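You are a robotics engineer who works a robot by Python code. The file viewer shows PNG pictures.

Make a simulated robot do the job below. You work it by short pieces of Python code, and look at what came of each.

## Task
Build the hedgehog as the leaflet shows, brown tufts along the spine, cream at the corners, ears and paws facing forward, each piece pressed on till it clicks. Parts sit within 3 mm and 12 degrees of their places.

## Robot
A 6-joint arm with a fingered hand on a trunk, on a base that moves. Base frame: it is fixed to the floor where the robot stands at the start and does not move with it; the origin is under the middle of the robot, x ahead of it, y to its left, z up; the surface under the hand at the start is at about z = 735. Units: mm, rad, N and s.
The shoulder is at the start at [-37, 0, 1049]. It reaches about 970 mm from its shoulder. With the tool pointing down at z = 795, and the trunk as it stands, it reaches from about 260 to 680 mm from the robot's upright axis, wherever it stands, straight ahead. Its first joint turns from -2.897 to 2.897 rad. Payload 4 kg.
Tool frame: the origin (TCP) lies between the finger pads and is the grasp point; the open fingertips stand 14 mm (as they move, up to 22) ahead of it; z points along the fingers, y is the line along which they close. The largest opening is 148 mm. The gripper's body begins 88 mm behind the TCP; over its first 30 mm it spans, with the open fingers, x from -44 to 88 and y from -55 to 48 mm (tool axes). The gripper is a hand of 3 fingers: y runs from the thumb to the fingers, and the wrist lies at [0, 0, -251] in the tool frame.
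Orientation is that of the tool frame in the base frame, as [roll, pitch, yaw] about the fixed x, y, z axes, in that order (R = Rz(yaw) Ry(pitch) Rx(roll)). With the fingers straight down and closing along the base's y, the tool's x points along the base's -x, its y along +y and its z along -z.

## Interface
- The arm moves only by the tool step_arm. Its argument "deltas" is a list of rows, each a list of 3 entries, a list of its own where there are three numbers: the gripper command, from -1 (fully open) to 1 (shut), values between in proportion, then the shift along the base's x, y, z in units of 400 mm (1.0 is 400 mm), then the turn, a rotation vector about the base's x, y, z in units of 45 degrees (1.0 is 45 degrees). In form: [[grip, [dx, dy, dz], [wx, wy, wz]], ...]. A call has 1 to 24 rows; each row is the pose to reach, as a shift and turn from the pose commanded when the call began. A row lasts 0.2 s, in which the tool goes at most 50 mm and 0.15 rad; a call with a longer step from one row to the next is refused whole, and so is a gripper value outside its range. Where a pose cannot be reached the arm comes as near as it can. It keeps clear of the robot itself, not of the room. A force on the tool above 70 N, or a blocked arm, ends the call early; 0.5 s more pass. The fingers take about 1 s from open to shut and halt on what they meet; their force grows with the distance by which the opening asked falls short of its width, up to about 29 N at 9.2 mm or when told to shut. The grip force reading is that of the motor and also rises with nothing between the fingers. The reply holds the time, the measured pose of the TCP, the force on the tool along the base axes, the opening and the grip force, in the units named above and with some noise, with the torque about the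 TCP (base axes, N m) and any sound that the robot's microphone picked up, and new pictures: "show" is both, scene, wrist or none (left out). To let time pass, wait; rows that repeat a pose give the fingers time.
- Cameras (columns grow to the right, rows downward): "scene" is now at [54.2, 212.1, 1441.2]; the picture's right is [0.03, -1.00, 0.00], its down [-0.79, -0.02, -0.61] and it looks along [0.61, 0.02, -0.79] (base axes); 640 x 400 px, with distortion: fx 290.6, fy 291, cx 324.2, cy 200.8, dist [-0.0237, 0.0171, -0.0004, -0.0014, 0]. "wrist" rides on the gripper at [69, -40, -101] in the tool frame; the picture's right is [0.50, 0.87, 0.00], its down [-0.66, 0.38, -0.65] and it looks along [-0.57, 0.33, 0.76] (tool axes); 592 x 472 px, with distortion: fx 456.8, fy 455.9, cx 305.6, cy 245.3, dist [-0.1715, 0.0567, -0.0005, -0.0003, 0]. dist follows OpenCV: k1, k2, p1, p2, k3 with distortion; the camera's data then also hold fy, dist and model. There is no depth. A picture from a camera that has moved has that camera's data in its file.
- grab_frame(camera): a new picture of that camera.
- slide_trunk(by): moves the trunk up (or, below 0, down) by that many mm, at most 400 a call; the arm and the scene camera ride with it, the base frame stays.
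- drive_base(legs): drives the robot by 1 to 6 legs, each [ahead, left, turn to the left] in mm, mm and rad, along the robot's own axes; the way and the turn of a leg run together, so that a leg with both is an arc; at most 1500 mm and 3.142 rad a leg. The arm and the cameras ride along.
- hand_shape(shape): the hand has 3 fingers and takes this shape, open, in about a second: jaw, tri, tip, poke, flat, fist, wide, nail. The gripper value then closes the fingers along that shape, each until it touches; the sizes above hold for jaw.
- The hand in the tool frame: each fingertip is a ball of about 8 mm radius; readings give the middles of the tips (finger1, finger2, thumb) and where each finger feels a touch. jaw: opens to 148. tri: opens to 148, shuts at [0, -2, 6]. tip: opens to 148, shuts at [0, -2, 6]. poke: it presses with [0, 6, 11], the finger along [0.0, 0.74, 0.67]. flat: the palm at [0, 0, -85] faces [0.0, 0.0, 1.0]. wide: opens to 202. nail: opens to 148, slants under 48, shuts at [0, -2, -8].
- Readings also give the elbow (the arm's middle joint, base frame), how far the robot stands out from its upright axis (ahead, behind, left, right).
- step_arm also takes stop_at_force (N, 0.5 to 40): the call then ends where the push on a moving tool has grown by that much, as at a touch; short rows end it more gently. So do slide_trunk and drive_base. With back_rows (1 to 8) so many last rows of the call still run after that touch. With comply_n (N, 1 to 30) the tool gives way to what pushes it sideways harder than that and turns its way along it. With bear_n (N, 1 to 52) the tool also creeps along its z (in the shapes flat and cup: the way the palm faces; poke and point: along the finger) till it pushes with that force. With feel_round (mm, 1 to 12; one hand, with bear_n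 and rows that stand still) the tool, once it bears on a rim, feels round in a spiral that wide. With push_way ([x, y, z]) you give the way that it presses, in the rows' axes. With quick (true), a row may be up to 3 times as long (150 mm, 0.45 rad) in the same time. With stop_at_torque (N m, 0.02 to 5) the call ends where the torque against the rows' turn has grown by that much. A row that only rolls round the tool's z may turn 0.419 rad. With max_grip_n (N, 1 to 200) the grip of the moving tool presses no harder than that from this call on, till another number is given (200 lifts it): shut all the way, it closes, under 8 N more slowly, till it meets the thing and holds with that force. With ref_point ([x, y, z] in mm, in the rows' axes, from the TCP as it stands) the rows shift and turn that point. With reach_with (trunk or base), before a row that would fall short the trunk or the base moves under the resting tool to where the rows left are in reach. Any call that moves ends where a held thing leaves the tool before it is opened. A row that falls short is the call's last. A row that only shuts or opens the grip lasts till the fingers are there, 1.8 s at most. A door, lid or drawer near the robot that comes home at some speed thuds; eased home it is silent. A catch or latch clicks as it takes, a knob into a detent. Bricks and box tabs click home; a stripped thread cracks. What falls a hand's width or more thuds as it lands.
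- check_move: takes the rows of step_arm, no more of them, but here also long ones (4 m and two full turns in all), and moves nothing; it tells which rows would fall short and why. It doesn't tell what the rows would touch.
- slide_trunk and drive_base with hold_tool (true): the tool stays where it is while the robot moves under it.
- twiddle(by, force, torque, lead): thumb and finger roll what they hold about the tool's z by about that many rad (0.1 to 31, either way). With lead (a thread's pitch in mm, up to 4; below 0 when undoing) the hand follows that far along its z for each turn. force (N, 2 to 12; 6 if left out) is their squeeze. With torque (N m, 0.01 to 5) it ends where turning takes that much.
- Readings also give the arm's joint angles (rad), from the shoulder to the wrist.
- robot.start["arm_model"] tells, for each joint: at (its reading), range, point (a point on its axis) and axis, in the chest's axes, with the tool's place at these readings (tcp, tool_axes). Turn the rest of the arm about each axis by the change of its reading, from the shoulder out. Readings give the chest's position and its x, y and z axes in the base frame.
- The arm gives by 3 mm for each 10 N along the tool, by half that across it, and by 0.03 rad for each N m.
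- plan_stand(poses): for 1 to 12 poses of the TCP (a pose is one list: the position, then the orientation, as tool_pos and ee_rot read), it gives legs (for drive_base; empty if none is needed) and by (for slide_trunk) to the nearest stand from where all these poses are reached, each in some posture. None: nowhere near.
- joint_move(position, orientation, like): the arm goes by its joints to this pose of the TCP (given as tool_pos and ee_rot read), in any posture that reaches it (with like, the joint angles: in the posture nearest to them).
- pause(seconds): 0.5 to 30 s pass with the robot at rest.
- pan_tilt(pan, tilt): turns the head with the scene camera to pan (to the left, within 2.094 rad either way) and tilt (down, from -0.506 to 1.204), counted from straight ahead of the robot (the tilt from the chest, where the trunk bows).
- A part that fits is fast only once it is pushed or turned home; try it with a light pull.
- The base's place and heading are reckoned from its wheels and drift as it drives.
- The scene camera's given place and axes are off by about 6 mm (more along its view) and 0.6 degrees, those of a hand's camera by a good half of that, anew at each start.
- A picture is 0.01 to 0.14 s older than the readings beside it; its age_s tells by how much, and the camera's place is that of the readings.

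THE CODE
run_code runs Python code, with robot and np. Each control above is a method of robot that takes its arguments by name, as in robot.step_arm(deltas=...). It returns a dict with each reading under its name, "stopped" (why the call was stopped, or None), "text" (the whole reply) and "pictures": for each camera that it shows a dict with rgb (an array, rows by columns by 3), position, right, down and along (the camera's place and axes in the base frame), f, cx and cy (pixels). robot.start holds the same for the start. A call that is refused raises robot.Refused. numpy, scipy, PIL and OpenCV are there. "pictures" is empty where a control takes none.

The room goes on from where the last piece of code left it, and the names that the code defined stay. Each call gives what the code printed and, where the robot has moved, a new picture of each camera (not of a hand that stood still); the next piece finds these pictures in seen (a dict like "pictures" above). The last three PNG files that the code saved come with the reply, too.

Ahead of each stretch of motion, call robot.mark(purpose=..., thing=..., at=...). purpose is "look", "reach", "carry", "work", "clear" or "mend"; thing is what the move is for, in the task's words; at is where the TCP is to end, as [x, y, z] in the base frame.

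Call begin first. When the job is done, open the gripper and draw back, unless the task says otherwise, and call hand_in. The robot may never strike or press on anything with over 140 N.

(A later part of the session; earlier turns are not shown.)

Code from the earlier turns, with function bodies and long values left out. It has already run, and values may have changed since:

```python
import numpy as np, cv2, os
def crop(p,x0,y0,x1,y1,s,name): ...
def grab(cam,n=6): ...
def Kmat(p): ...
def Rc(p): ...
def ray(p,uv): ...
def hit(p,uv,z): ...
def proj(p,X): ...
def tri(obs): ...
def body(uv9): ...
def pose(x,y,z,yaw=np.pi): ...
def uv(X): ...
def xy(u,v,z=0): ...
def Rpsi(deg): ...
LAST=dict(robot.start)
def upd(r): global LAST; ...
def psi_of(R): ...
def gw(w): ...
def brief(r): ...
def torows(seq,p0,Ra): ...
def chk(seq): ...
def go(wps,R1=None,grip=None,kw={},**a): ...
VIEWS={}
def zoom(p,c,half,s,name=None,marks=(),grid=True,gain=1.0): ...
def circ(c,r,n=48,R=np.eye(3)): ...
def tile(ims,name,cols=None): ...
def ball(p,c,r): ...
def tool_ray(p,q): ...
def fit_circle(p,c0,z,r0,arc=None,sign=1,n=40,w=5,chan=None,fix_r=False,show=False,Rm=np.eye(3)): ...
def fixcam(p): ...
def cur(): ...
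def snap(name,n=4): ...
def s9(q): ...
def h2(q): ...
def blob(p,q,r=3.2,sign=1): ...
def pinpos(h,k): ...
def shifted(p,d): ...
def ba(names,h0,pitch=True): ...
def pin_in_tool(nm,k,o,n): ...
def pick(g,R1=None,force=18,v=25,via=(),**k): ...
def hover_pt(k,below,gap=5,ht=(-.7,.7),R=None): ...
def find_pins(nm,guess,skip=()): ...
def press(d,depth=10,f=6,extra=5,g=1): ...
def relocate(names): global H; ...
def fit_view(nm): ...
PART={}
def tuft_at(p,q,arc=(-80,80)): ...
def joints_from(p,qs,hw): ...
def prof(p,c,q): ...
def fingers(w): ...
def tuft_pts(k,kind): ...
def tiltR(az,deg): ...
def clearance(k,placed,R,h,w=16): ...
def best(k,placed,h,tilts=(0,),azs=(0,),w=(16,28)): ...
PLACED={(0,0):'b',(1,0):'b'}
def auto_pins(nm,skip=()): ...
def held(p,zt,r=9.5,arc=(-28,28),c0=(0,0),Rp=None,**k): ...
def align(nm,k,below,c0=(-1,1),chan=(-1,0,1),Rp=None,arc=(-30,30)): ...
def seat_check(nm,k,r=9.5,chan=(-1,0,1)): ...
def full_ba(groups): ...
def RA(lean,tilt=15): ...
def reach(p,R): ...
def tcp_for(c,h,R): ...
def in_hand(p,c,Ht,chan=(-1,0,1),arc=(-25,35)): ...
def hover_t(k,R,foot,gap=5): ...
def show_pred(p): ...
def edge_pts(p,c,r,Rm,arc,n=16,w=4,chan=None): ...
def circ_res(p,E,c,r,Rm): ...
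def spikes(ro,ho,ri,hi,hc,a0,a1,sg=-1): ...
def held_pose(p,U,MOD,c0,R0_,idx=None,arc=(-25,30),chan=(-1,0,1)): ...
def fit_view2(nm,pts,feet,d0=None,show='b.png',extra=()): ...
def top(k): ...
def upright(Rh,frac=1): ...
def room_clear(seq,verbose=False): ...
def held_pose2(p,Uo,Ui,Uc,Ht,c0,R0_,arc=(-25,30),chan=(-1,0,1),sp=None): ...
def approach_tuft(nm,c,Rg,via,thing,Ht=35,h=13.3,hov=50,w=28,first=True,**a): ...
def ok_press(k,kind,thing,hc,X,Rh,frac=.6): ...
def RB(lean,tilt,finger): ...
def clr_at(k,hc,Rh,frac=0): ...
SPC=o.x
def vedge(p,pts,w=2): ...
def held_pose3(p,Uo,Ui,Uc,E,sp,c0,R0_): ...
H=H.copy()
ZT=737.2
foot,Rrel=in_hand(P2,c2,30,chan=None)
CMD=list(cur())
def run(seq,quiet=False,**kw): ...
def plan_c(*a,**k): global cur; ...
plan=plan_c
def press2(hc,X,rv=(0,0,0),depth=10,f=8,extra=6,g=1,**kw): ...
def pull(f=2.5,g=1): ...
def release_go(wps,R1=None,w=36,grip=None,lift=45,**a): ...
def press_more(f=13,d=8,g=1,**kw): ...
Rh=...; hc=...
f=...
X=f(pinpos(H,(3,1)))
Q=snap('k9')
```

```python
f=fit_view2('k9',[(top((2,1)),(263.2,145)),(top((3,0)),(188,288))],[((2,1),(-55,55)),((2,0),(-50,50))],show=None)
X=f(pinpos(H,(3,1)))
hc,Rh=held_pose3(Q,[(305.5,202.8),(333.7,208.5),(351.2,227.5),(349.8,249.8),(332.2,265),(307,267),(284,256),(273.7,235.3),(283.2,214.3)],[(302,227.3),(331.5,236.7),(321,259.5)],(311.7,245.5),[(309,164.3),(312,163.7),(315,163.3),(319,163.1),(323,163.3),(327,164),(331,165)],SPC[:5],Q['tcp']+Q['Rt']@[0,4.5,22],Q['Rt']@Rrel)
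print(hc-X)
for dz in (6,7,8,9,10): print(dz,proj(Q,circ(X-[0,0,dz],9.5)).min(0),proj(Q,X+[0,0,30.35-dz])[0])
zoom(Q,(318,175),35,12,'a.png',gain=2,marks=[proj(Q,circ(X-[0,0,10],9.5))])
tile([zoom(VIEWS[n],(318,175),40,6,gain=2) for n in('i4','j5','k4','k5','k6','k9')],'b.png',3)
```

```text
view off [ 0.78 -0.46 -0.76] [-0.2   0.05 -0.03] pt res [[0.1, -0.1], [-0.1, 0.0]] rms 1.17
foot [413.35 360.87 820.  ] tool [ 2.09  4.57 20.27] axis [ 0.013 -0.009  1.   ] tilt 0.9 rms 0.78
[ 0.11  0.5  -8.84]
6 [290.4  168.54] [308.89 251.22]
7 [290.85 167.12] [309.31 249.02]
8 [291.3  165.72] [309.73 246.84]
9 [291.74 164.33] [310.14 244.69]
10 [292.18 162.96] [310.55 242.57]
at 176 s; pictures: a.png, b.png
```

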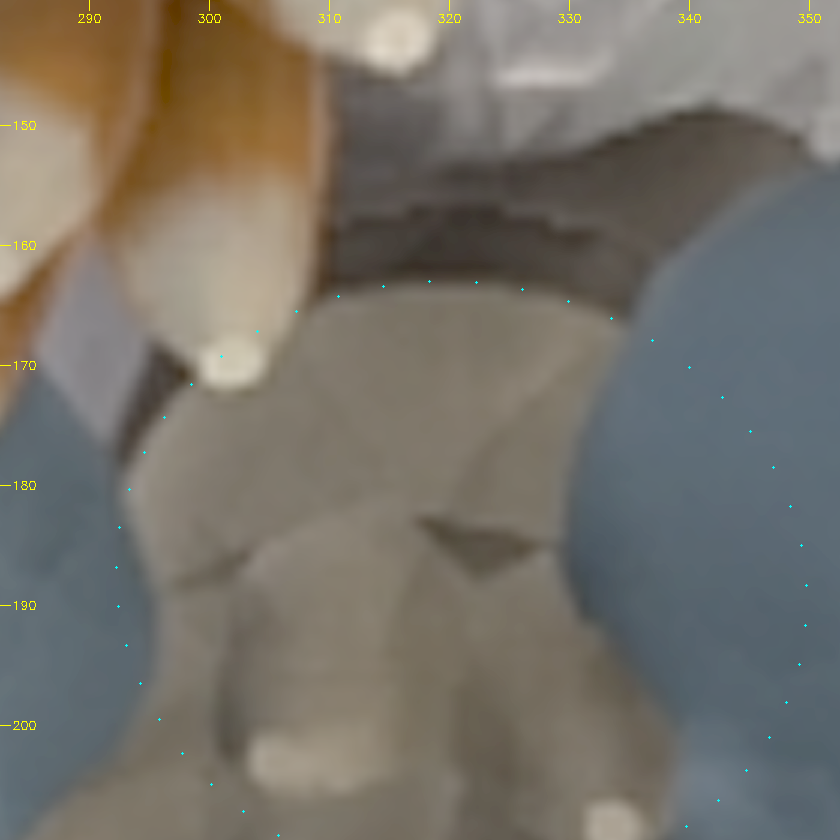

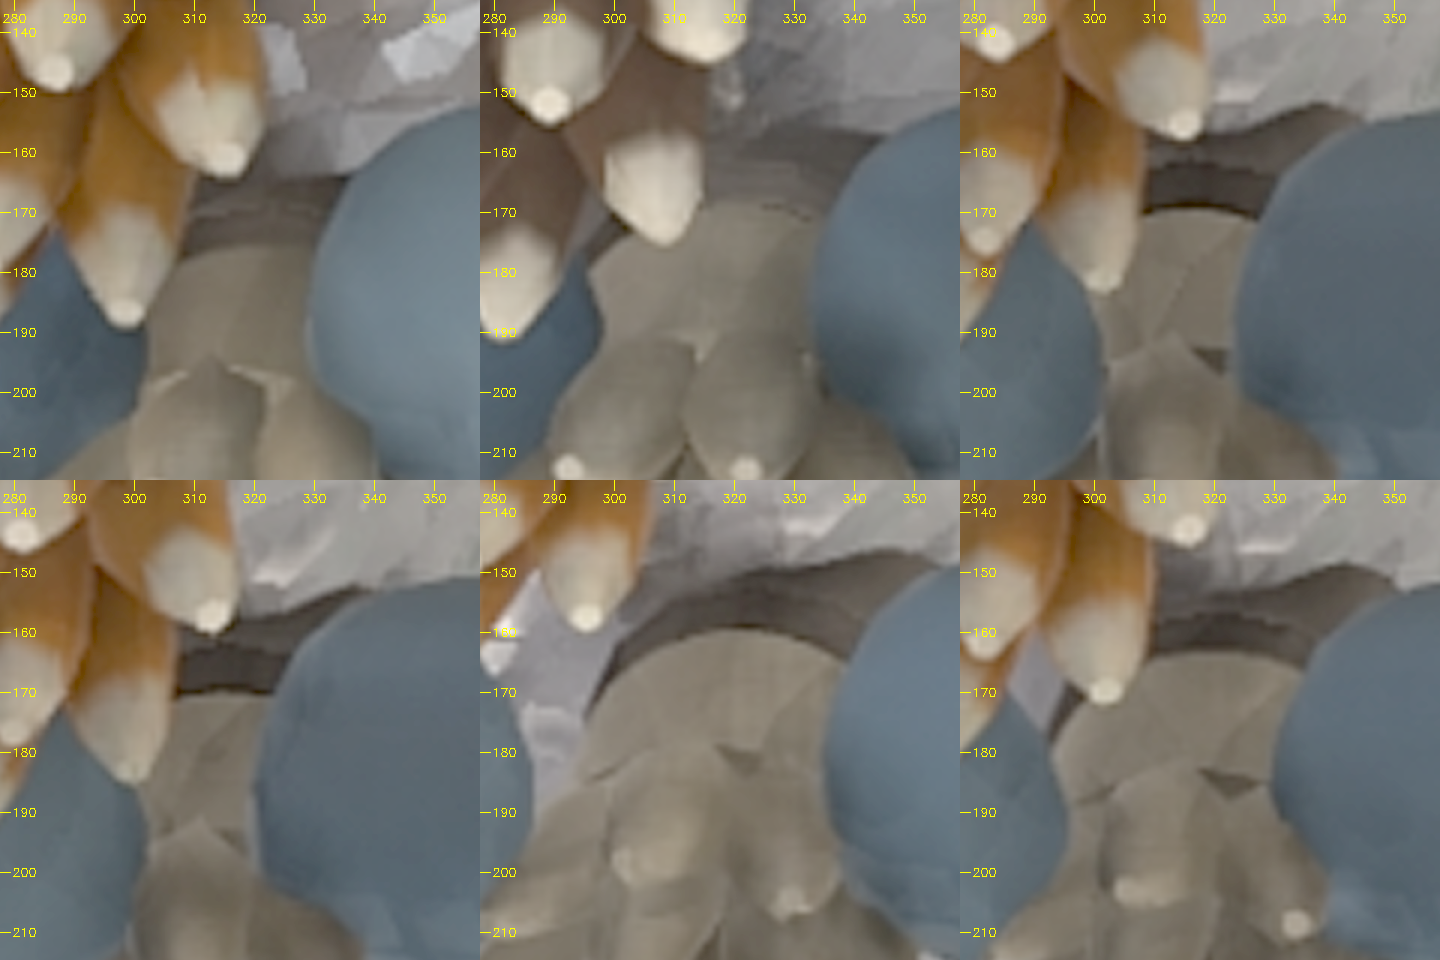

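```python
r=pull(2.0); brief(r)
Q=snap('k10'); zoom(Q,(318,175),40,6,'a.png',gain=2)
```

```text
pull: stopped in row 4: the force on the tool changed by as much a rose -0.3 [-1.1, 1.6, 1.1] ['heard: pop']
177.0 | [412.8, 359.6, 841.3] | wrist_for [-1.1, 1.6, 1.1] | moment [0.07, -0.02, -0.01] | gripper_w 18.6 | finger_fo 15.1 | fingertip [[14.2, 7.5, 5.4], [-12.9, 7.5, 4.9], [0.0, -12.2, 3.2]] | joint ang [-0.024, 0.316, 0.0, 2.077, 0.192, 0.663, 0.726] | psi -126.2 z [-0.111  0.095 -0.989]
   >> stopped in row 4: the force on the tool changed by as much as was asked; the commanded pose now lies on the row's line, as far along as the tool got ['touch: [[10.8, 7.1, 5.1], [-7.4, 6.3, 5.2], [0.7, -7.5, 3.4]]', "joints allow a turn about the tool's z of: [2.269, -3.665]", 'heard: pop', 'stops so far: 1', "stopped in row 4: the force on the tool changed by as much as was asked; the commanded pose now lies on the row's line, as far along as the tool got"]
at 177 s; pictures: scene, wrist, a.png
```

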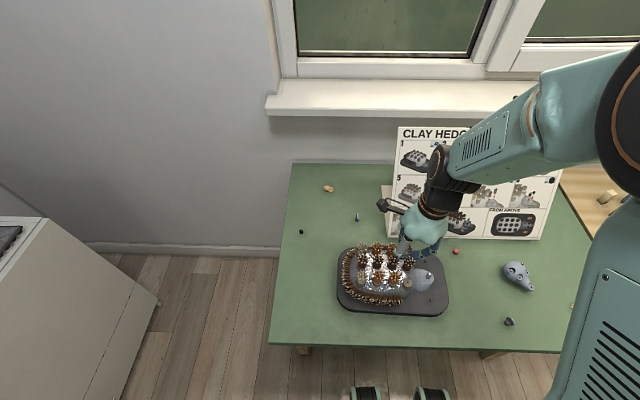

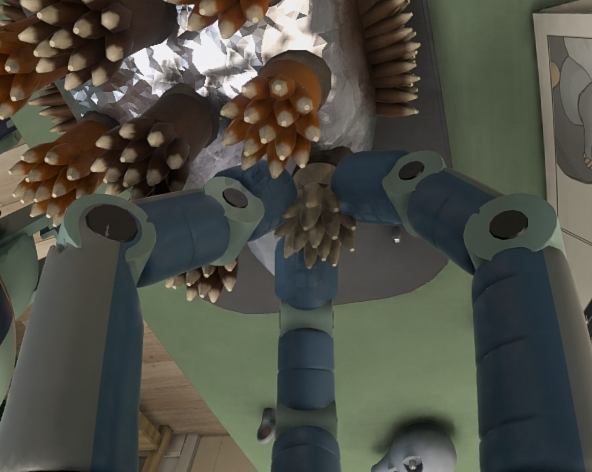

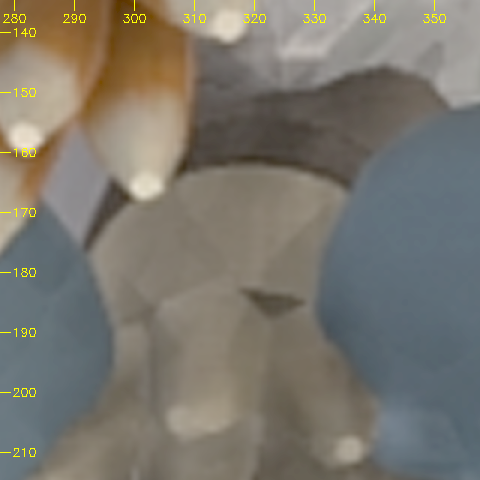

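```python
def pull(f=1.8,g=1):
    z0=LAST['tool_pos'][2]; res=max(0,LAST['wrist_force'][2]); top_=res*.3+3.2
    zs=np.arange(.4,top_+.01,.4)
    r=run([(g,CMD[0]+[0,0,z],CMD[1]) for z in zs],quiet=True,stop_at_force=f+res); print('pull:',r['stopped'] and r['stopped'][:60],'of',len(zs),'res',res,'rose',round(r['tool_pos'][2]-z0,1),r['wrist_force'],[l for l in r['text'].split('\n') if 'heard' in l or 'lean' in l]); return r
robot.mark(purpose='mend',thing='cream tuft',at=[413,360,840])
base=cur()[0]*.5+CMD[0]*.5; print(base,CMD[0])
r=run(plan([base+[0,0,13]],None,None,v=6),quiet=True); print(r['tool_pos'],[l for l in r['text'].split('\n') if 'heard' in l])
robot.mark(purpose='work',thing='cream tuft',at=[413,360,840])
r=run([(1,base+[0,0,z],CMD[1]) for z in (11.5,9,6.5,4,1.5,-1,-3.5,-6,-8)],stop_at_force=12)
Q=snap('k11'); zoom(Q,(318,175),40,6,'a.png',gain=2)
```

```text
[412.01 358.94 841.38] [412.43 358.88 841.6 ]
[412.3, 357.5, 853.4] []
180.5 | [412.0, 360.9, 840.1] | wrist_for [-1.6, 1.0, 3.9] | moment [-0.03, -0.01, 0.0] | gripper_w 19.6 | finger_fo 15.3 | fingertip [[14.5, 8.9, 4.3], [-13.5, 6.8, 5.6], [0.3, -12.7, 4.2]] | joint ang [-0.026, 0.318, 0.0, 2.075, 0.19, 0.66, 0.73] | psi -126.2 z [-0.111  0.095 -0.989]
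   >> stopped in row 9: the force on the tool changed by as much as was asked; the commanded pose now lies on the row's line, as far along as the tool got ['touch: [[10.0, 7.0, 3.6], [-7.9, 5.9, 4.9], [0.6, -7.1, 2.9]]', "joints allow a turn about the tool's z of: [2.269, -3.665]", 'heard: snap', 'stops so far: 1', "stopped in row 9: the force on the tool changed by as much as was asked; the commanded pose now lies on the row's line, as far along as the tool got"]
   e [-0.01  1.96  0.  ]
at 181 s; pictures: scene, wrist, a.png
```

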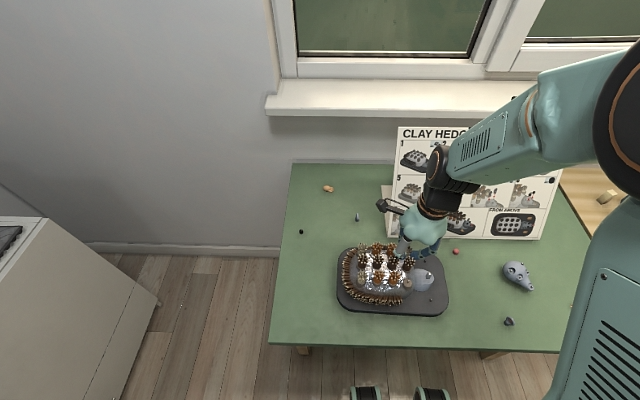

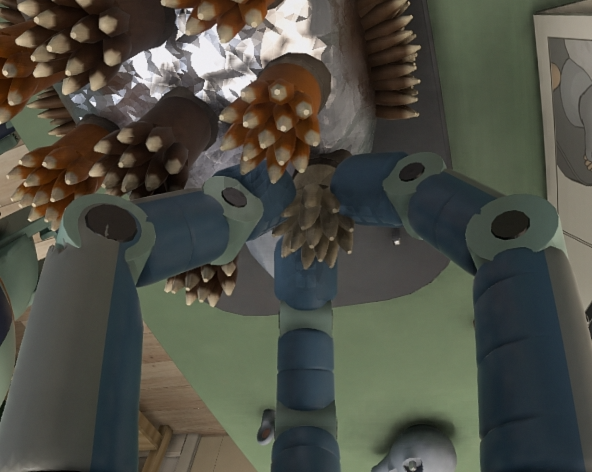

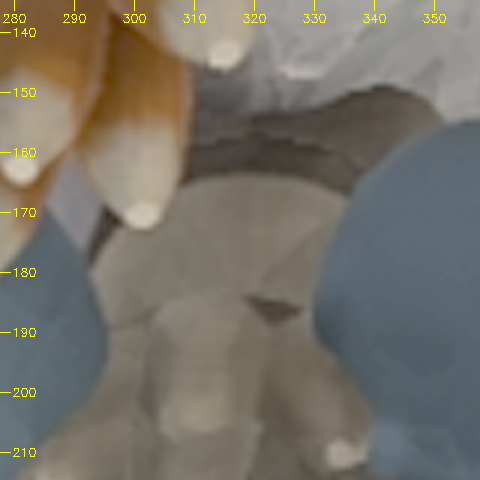

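```python
def light_pull(dz=None,g=1):
    res=max(0,LAST['wrist_force'][2]); dz=res*.3+.9 if dz is None else dz; p0,Ra=CMD[0].copy(),CMD[1]
    zs=list(np.linspace(0,dz,4)[1:])+[dz]*3
    r=run([(g,p0+[0,0,z],Ra) for z in zs],quiet=True)
    print('pull %.1f mm: mean force'%dz,r.get('mean force'),r['moment'],[l for l in r['text'].split('\n') if 'heard' in l or 'lean' in l]); return r
r=light_pull()
```

```text
pull 2.1 mm: mean force [0.64, 3.66, -1.5] [0.01, -0.04, 0.01] []
at 182 s; pictures: scene, wrist
```

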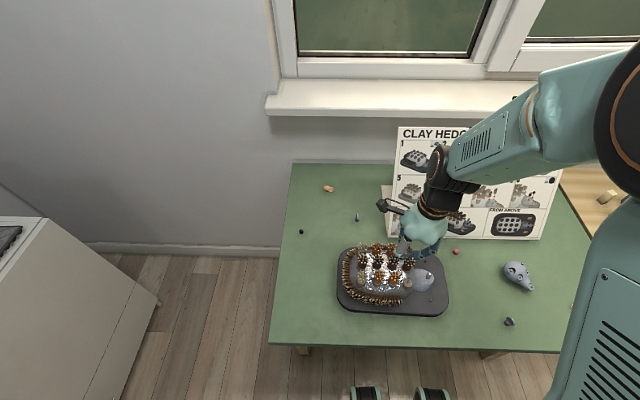

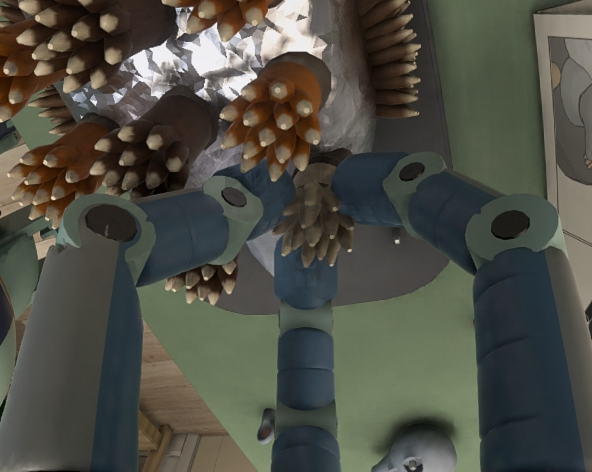

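```python
PLACED[(3,1)]='c'
CMD_t=CMD[0]+[0,1,-.5]
robot.mark(purpose='clear',thing='cream tuft',at=list(CMD_t+[0,0,70]))
Ra=CMD[1].copy()
seq=[(gw(29),CMD_t,Ra)]+[(gw(29),CMD_t+[0,0,z],Ra) for z in (4,14,30,48,62,68)]
r=run(seq,max_grip_n=18)
Q=snap('k12')
if 'pop' not in r['text']:
    robot.mark(purpose='reach',thing='cream tuft',at=list(xy(413,-308,757)))
    r=upd(robot.drive_base(legs=[[34,-240,0]])); print(r['text']); CMD[:]=list(cur())
show_pred(Q)
```

```text
183.5 | [412.3, 359.3, 908.7] | wrist_for [1.0, -1.0, 0.1] | moment [0.0, 0.02, -0.01] | gripper_w 27.6 | finger_fo 0.1 | fingertip [[18.9, 10.8, 6.3], [-18.7, 10.8, 6.0], [-0.1, -22.4, 5.4]] | joint ang [-0.026, 0.182, 0.0, 2.039, 0.157, 0.833, 0.773] | psi -126.2 z [-0.111  0.095 -0.989]
   >> None ["joints allow a turn about the tool's z of: [2.094, -3.665]", 'stops so far: 1']
   e [ 0.29 -0.64 -0.97]
clock: 186.3
tool_pos: [499.0, 136.9, 909.2]
ee_rot: [-2.996, -0.012, 0.941]
wrist_force: [0.7, -0.3, -0.2]
moment: [-0.02, -0.02, 0.02]
gripper_width: 27.6
finger_force: 0.0
shape: tip
fingertips: [[18.9, 10.8, 6.3], [-18.7, 10.8, 6.0], [-0.1, -22.4, 5.4]]
joint angles: [-0.026, 0.183, 0.0, 2.035, 0.157, 0.834, 0.773]
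elbow: [274.8, 45.2, 1383.3]
trunk travel left (down, up): [-200.0, 117.0]
robot x, y, heading: [146.7, 9.9, 0.226]
stands out: [443.0, 309.0, 333.0, 260.0]
chest position: [82.3, -2.3, 1054.1]
chest axes: [[0.9579, 0.2248, -0.1786], [-0.2286, 0.9735, -0.0007], [0.1737, 0.0415, 0.9839]]
head pan, tilt: [0.028, 0.918]
stops so far: 1
at 186 s; pictures: scene, wrist, b.png
```

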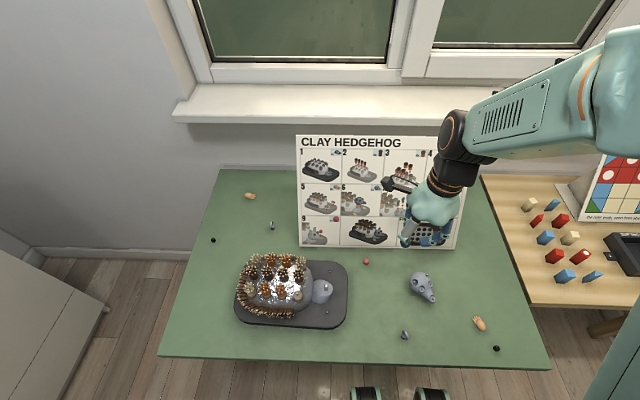

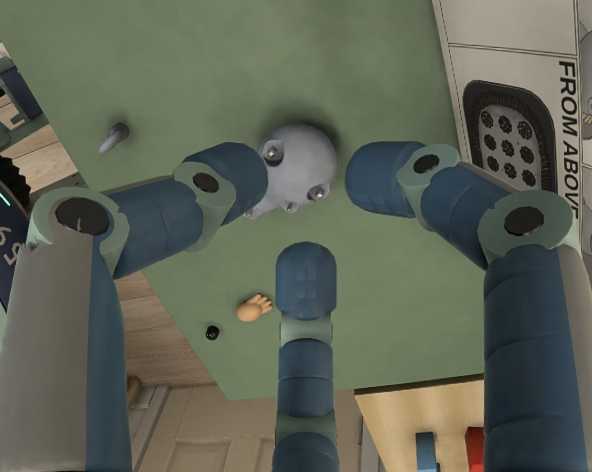

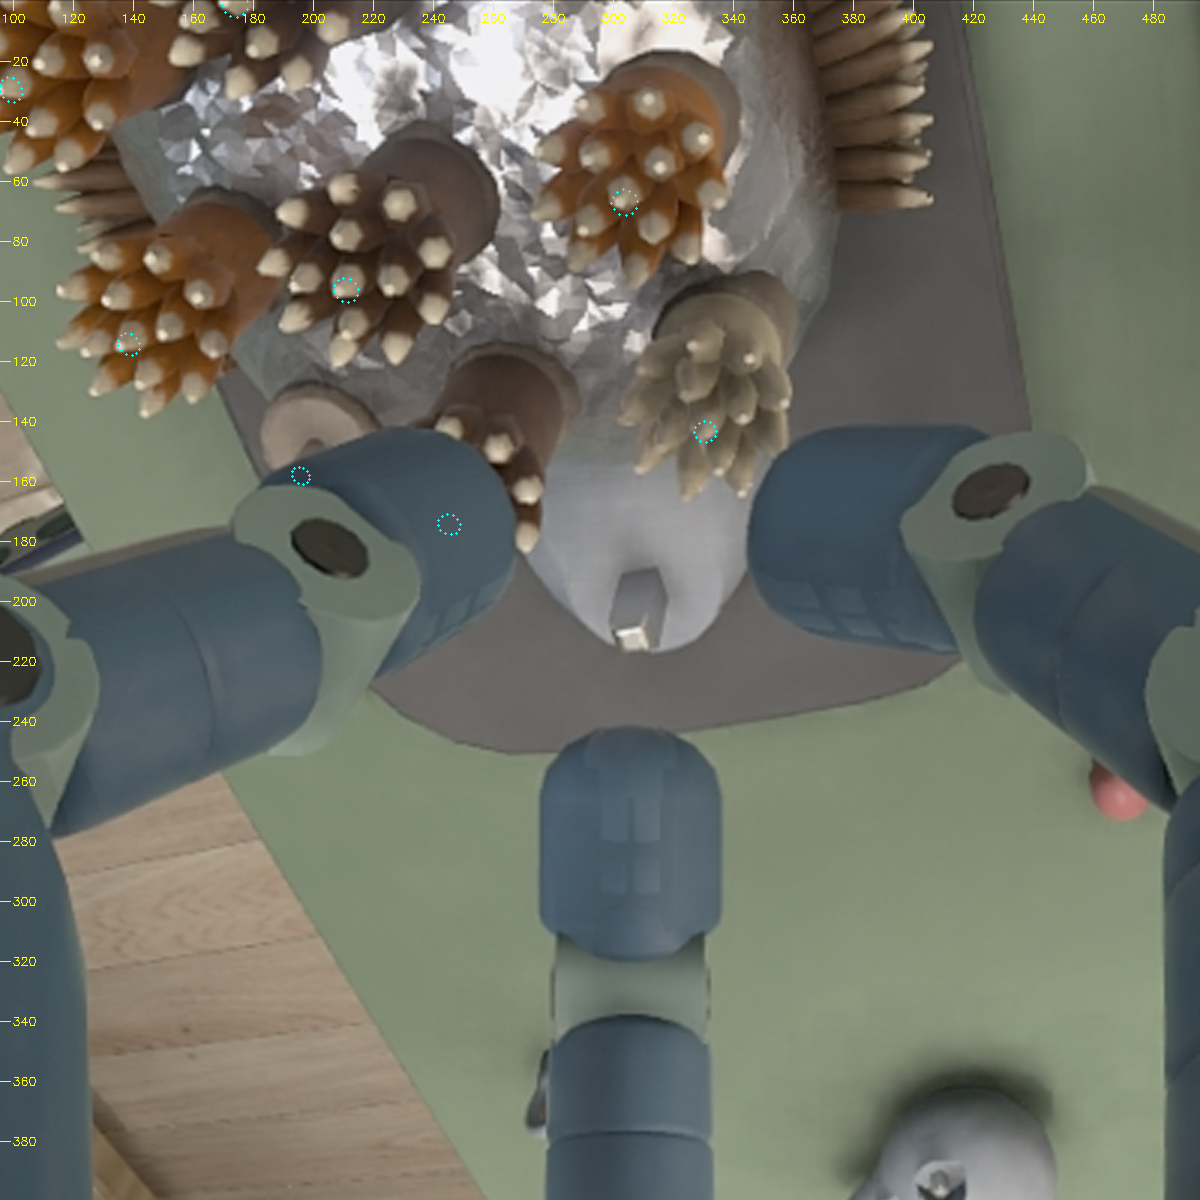

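```python
import inspect
p=snap('m1')
from PIL import Image
Image.fromarray(p['rgb']).resize((1184,944),Image.LANCZOS).save('m1.png')
s=robot.grab_frame(camera='scene')
print(s.keys())
Image.fromarray(s['pictures']['scene']['rgb']).resize((1280,800),Image.LANCZOS).save('s_m1.png')
print(PART)
print(CMD)
```

```text
dict_keys(['stopped', 'text', 'taken', 'pictures'])
{'br2': array([361.68, 564.29, 738.27]), 'br1': array([491.64, 585.11, 738.27]), 'or1': array([267.43, 591.93, 738.27]), 'or3': array([631.4 , 472.02, 738.27]), 'or2': array([214.31, 571.05, 737.27]), 'cr2': array([475.15, -30.12, 737.27]), 'cr3': array([ 447.62, -128.87,  737.27]), 'cr1': array([442.66, 167.57, 737.27]), 'cr4': array([735.54, -17.34, 737.27])}
[array([499. , 136.9, 909.2]), array([[ 0.59,  0.8 , -0.11],
       [ 0.81, -0.58,  0.1 ],
       [ 0.01, -0.15, -0.99]])]
at 186 s; pictures: m1.png, s_m1.png
```

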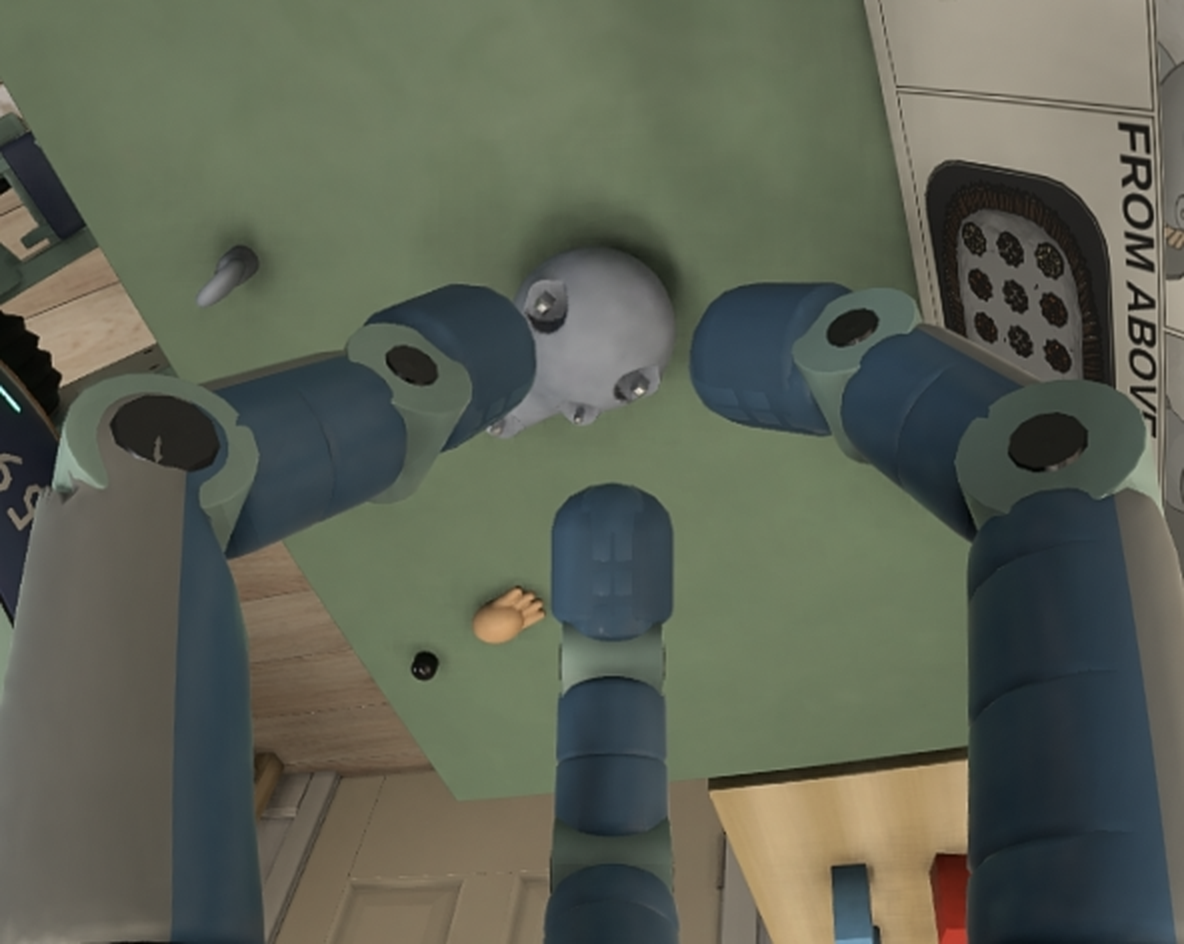

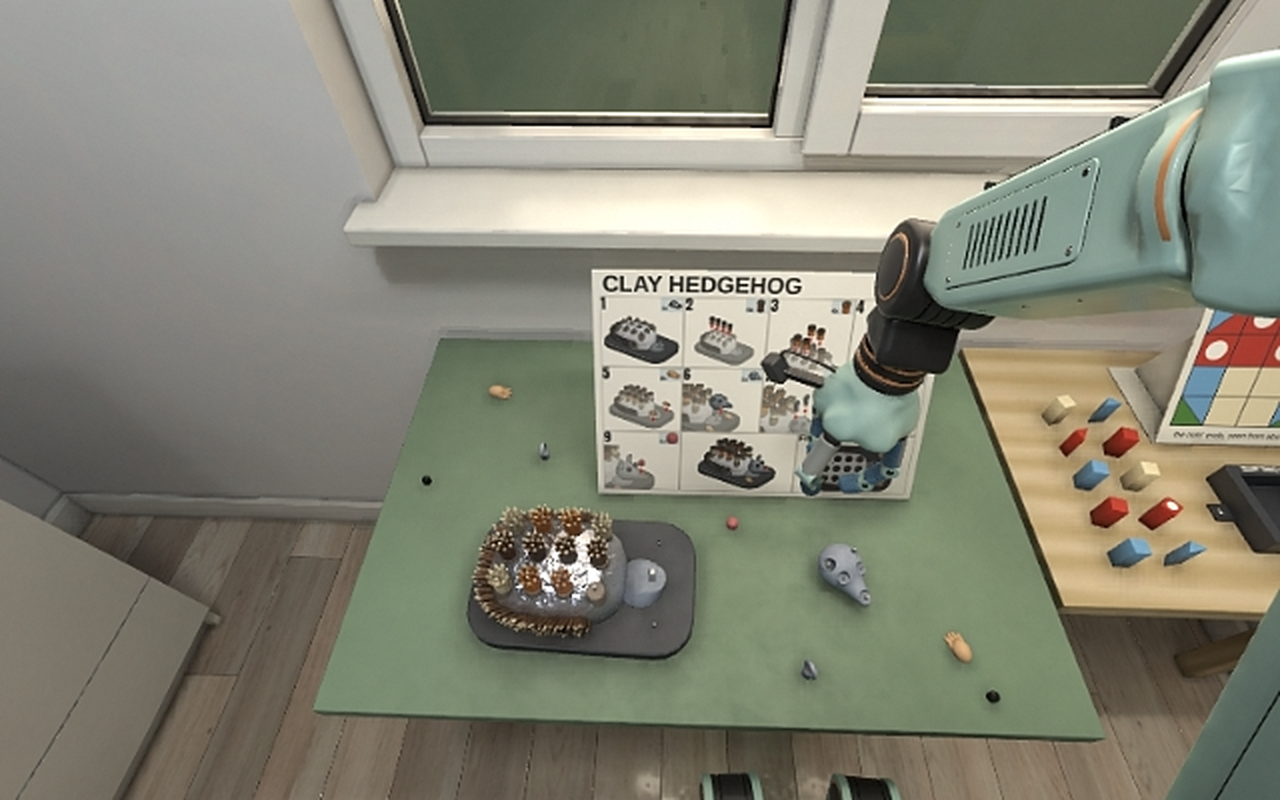

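```python
c=PART['cr4']; print(uv(c))
for lean,tl in((-110,17),(-100,17),(-90,17),(-110,12),(-80,15)):
    Rg=RA(lean,tl); g=tcp_for(c,15,Rg)
    seq=plan([xy(250,-370,880),xy(400,-335,835),g+[0,0,50]],Rg,gw(36),v=45,round_=70,rot_span=(0,.75))
    print(lean,tl,psi_of(Rg)); room_clear(seq); room_clear([(gw(36),g,Rg)]); chk(seq+[(gw(36),g,Rg)])
```

```text
[ 412.99 -308.37  737.27]
-110 17 160.00000000000003
{'fingers-leaf': 32, 'hand-leaf': 15, 'cam-leaf': 75, 'cam-sill': 31, 'fore-leaf': 71}
{'fingers-leaf': 48, 'hand-leaf': 24, 'cam-sill': 55, 'fore-leaf': 59}
17 rows; every row is in reach
-100 17 170.0
{'fingers-leaf': 26, 'hand-leaf': 19, 'cam-leaf': 67, 'cam-sill': 26, 'fore-leaf': 72}
{'fingers-leaf': 58, 'hand-leaf': 29, 'cam-sill': 52, 'fore-leaf': 61}
15 rows; every row is in reach
-90 17 -180.0
{'fingers-leaf': 23, 'hand-leaf': 22, 'hand-sill': 76, 'cam-leaf': 56, 'cam-sill': 24, 'fore-leaf': 72}
{'fingers-leaf': 56, 'hand-leaf': 33, 'hand-sill': 79, 'cam-sill': 50, 'fore-leaf': 61}
14 rows; every row is in reach
-110 12 160.0
{'fingers-leaf': 28, 'hand-leaf': 9, 'cam-leaf': 71, 'cam-sill': 26, 'fore-leaf': 54}
{'fingers-leaf': 45, 'hand-leaf': 16, 'cam-sill': 52, 'fore-leaf': 39}
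17 rows; every row is in reach
-80 15 -170.0
{'fingers-leaf': 20, 'hand-leaf': 21, 'hand-sill': 69, 'cam-leaf': 42, 'cam-sill': 23, 'fore-leaf': 64}
{'fingers-leaf': 54, 'hand-leaf': 33, 'hand-sill': 70, 'cam-sill': 50, 'fore-leaf': 51, 'fore-sill': 76}
14 rows; every row is in reach
at 186 s; pictures: scene, wrist
```

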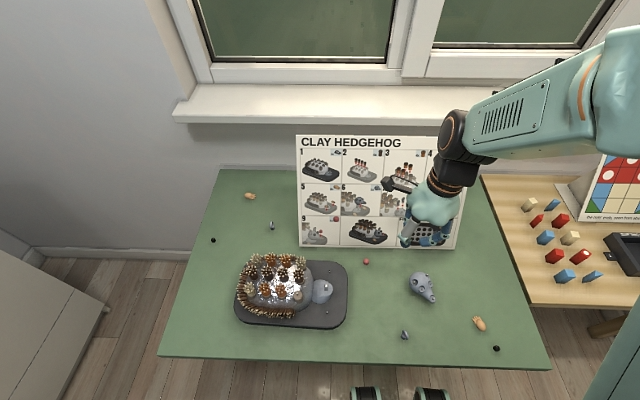

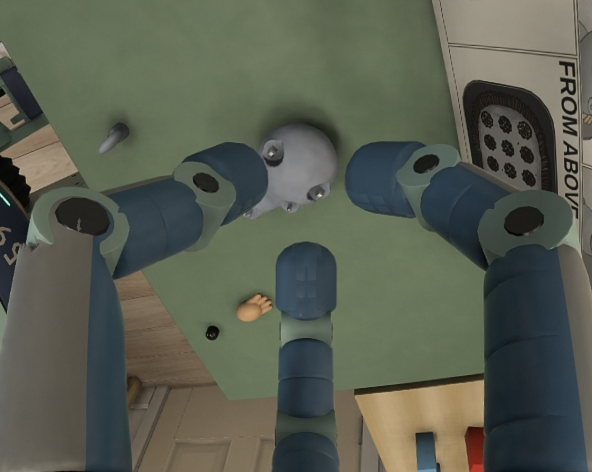

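```python
S=grab('scene',4); VIEWS['S4']=S
print('leaflet bottom right',uv(hit(S,(455.5,249.5),ZT)),'bottom left',uv(hit(S,(299.5,246.5),ZT)))
Rg=RA(-102,17); g=tcp_for(c,15,Rg); hv=g-48*Rg[:,2]+np.array(xy(0,-3,0))-np.array(xy(0,0,0))
seq=plan([xy(250,-385,870),hv],Rg,gw(36),v=45,round_=90,rot_span=(0,.75))
cl=room_clear(seq); t=chk(seq); print(cl)
assert cl>22 and 'fall short' not in t
robot.mark(purpose='reach',thing='cream tuft',at=list(g)); r=run(seq)
P=snap('m2'); q=proj(P,c)[0]; print(q)
zoom(P,q+[0,10],70,7,'a.png',gain=1.3,marks=[proj(P,circ(c,9.5)),proj(P,circ(c+[0,0,30],.5,8))])
```

```text
leaflet bottom right [ 283.53 -280.42  737.2 ] bottom left [277.67 144.29 737.2 ]
{'fingers-leaf': 30, 'hand-leaf': 32, 'cam-leaf': 72, 'cam-sill': 34}
14 rows; every row is in reach
30.57534112540518
189.5 | [733.0, -34.8, 802.2] | wrist_for [0.2, 0.1, -0.3] | moment [0.02, 0.02, -0.02] | gripper_w 34.1 | finger_fo 0.0 | fingertip [[20.8, 11.5, 5.9], [-21.8, 12.8, 6.3], [-0.2, -24.6, 6.6]] | joint ang [0.419, 0.785, 0.0, 1.318, 0.473, 0.923, 1.3] | psi 168.0 z [ 0.059  0.287 -0.956]
   >> None ["joints allow a turn about the tool's z of: [1.571, -4.189]", 'stops so far: 1']
   e [ 0.08  0.91 -1.71]
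[308.97 125.25]
at 189 s; pictures: scene, wrist, a.png
```

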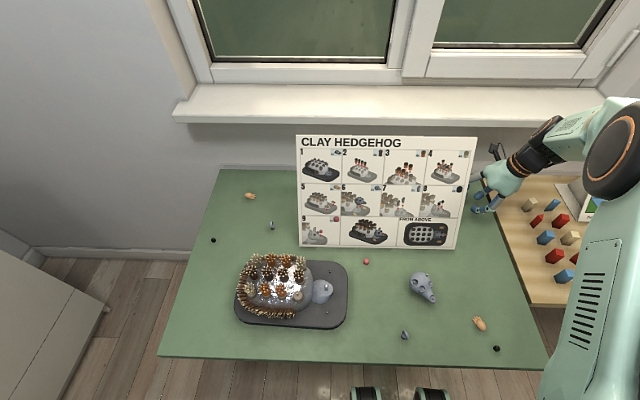

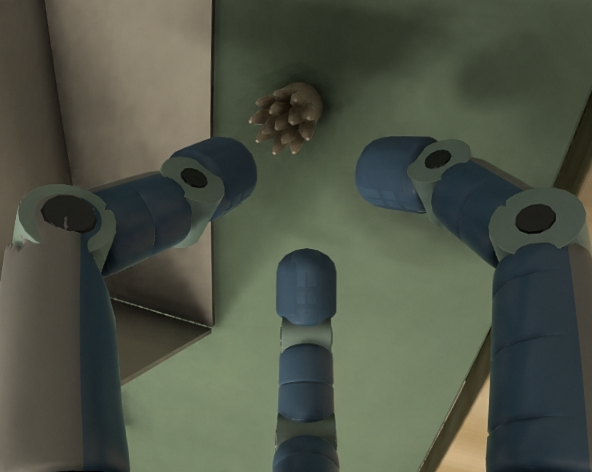

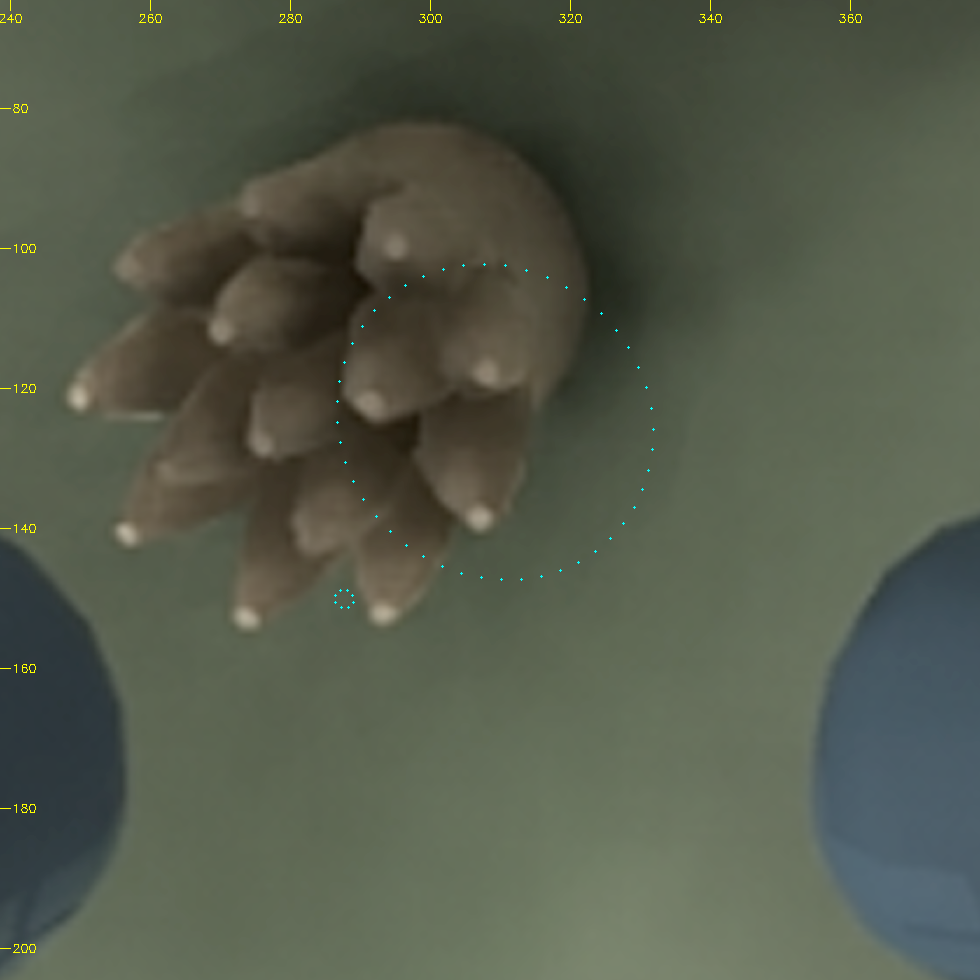

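```python
c2,e=tuft_at(P,(299.5,104.5),(-70,60)); print(c2,uv(c2),e)
print('tip', hit(P,(276,128),ZT+30.3))
for q in[(213,10),(213,130),(213,325)]: print(uv(hit(P,q,ZT)))
zoom(P,(290,115),50,8,'a.png',gain=1.3,marks=[proj(P,circ(c2,9.5)),proj(P,circ(c2+[0,0,30.3],.5,8))])
g=tcp_for(c2,15,Rg); room_clear([(gw(36),g,Rg)]); print(g, CMD[0])
```

```text
[741.65 -10.87 737.2 ] [ 420.37 -303.39  737.2 ] 0.1988985900420863
tip [741.61 -11.   767.5 ]
[ 452.61 -264.88  737.2 ]
[ 402.87 -265.94  737.2 ]
[ 285.58 -265.63  737.2 ]
{'fingers-leaf': 56, 'hand-leaf': 26, 'cam-sill': 48, 'fore-leaf': 54}
[741.28 -12.58 757.94] [732.92 -35.71 803.91]
at 189 s; pictures: a.png
```

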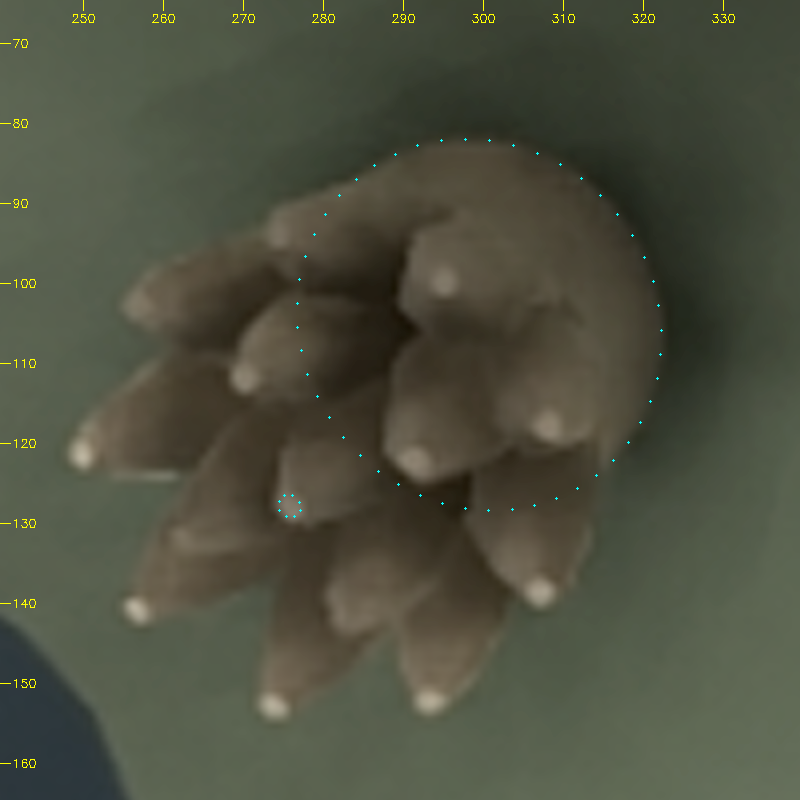

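```python
ob=np.vstack([tuft_pts(q,t) for q,t in PLACED.items()]); b=pinpos(H,(3,-1))-[0,0,10]; print(b)
for h in(13,15,17,19):
    for tl in(3,8,13,17):
        row=[]
        for lean in(228,232,236,240,244):
            R=RA(lean,tl); tcp=tcp_for(b,h,R); Pf,Rad=fingers(17); Pw=tcp+Pf@R.T
            Dm=np.linalg.norm(Pw[:,None]-ob[None],axis=2)-Rad[:,None]; row.append(round(float(Dm.min()),1))
        print(h,tl,row)
```

```text
[347.14 347.54 818.08]
13 3 [-4.2, -4.3, -4.8, -4.2, -4.0]
13 8 [-0.3, -0.7, -1.0, -0.7, -0.5]
13 13 [0.7, 2.1, 2.5, 1.8, 0.4]
13 17 [1.1, 2.4, 3.8, 2.7, 1.4]
15 3 [-2.9, -3.2, -3.7, -3.2, -2.7]
15 8 [0.0, 0.1, -0.2, 0.1, -0.2]
15 13 [0.8, 2.2, 3.5, 2.4, 1.0]
15 17 [1.5, 2.8, 4.1, 2.8, 1.6]
17 3 [-2.1, -2.4, -2.7, -2.3, -1.9]
17 8 [0.2, 1.1, 0.9, 1.2, 0.4]
17 13 [1.3, 2.7, 3.9, 2.6, 1.2]
17 17 [1.9, 3.1, 4.2, 2.9, 1.7]
19 3 [-0.9, -1.1, -1.4, -1.1, -0.7]
19 8 [0.7, 2.1, 1.9, 2.1, 0.6]
19 13 [1.5, 2.8, 4.1, 2.7, 1.4]
19 17 [1.9, 3.1, 4.2, 3.0, 1.8]
at 189 s; pictures: none, as the robot has not moved
```

```python
g=tcp_for(c2,17,Rg); gc=g-np.array([0,.5,-1.2])
robot.mark(purpose='reach',thing='cream tuft',at=list(g))
r=pick(gc,via=[gc-24*Rg[:,2]],force=18,round_=20)
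P=snap('m3'); zoom(P,(308,215),75,6,'a.png',gain=1.7,marks=[proj(P,circ(c2,9.5)),proj(P,circ(c2+[0,0,30.3],.5,8))])
```

```text
191.4 | [742.1, -11.4, 762.8] | wrist_for [-0.1, 0.1, 0.5] | moment [-0.04, 0.0, 0.01] | gripper_w 17.0 | finger_fo 18.3 | fingertip [[14.2, 8.1, 5.4], [-12.2, 7.3, 4.7], [0.5, -15.5, 4.9]] | joint ang [0.372, 0.866, 0.0, 1.283, 0.487, 0.864, 1.316] | psi 168.0 z [ 0.061  0.289 -0.955]
   >> None ['mean force: [0.26, 0.07, 0.23]', 'touch: [[8.3, 5.9, 5.0], [-8.8, 4.7, 4.6], [0.1, -10.0, 3.9]]', "joints allow a turn about the tool's z of: [1.571, -4.189]", 'stops so far: 1']
   e [0.82 1.68 1.66]
at 191 s; pictures: scene, wrist, a.png
```

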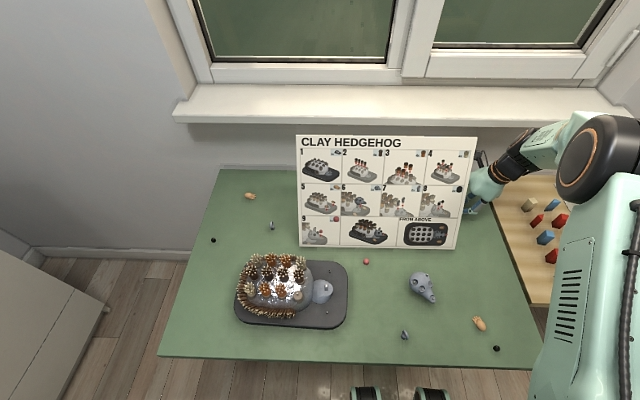

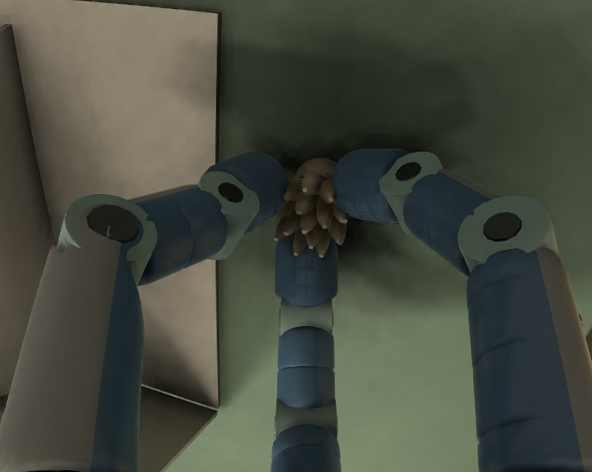

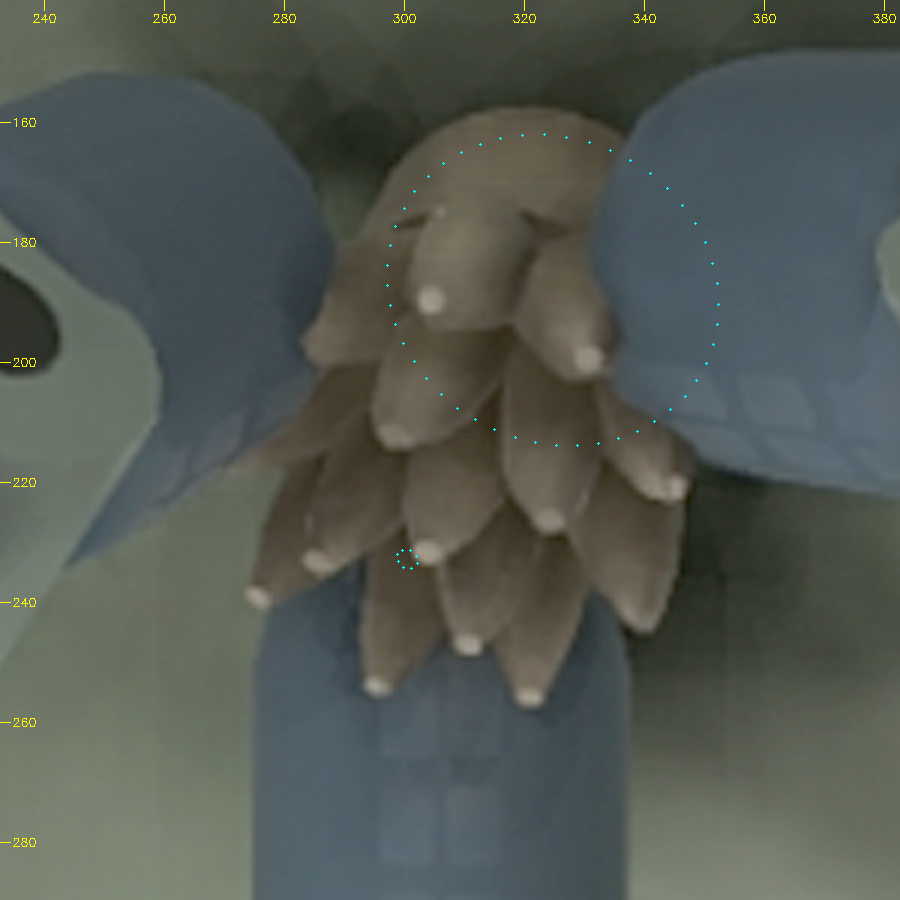

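```python
am=robot.start['arm_model']; print(am)
b0=np.array(LAST['robot x, y, heading']); print(uv([b0[0],b0[1],0]))
for nm,X in dict(paw1=(628,597),paw2=(405,-62),head=(475,75),ear1=(535,490),ear2=(340,101),eye1=(455,630),eye2=(362,-95),nose=(501,217),neck=(392,293),pf=(441,299),pn=(344,280)).items(): print(nm,uv([X[0],X[1],0])[:2].round())
```

```text
{'at': [0.30404, -0.02758, 0.0, 1.74969, 0.05637, 1.24826, -1.88827], 'range': [[-2.86234, 2.86234], [-1.46608, 2.05949], [0.0, 0.0], [0.03491, 2.56563], [-2.86234, 2.86234], [-2.00713, 2.00713], [-3.00197, 3.00197]], 'point': [[30.0, 0.0, -167.5], [30.0, 0.0, 0.0], [27.1, 0.9, 112.3], [56.4, -8.3, 375.3], [166.2, -42.7, 396.2], [387.9, -112.3, 360.8], [400.4, -112.3, 291.9]], 'axis': [[0.0, 0.0, -1.0], [0.2994, 0.9541, 0.0], [0.0, 0.0, 0.0], [0.2994, 0.9541, 0.0], [0.9432, -0.296, -0.1507], [0.307, 0.9501, 0.0558], [0.1789, -0.0001, -0.9839]], 'slides': [False, False, False, False, False, False, False], 'tcp': [432.7, -112.3, 114.2], 'tool_axes': [[-0.9839, -0.0001, -0.1789], [-0.0001, 1.0, -0.0001], [0.1789, -0.0001, -0.9839]]}
[-155.53 -153.03    0.  ]
paw1 [443. 315.]
paw2 [  81. -279.]
head [ 179. -161.]
ear1 [329. 231.]
ear2 [  53. -106.]
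eye1 [281. 385.]
eye2 [  32. -302.]
nose [236. -28.]
neck [146.  70.]
pf [195.  65.]
pn [96. 68.]
at 191 s; pictures: none, as the robot has not moved
```

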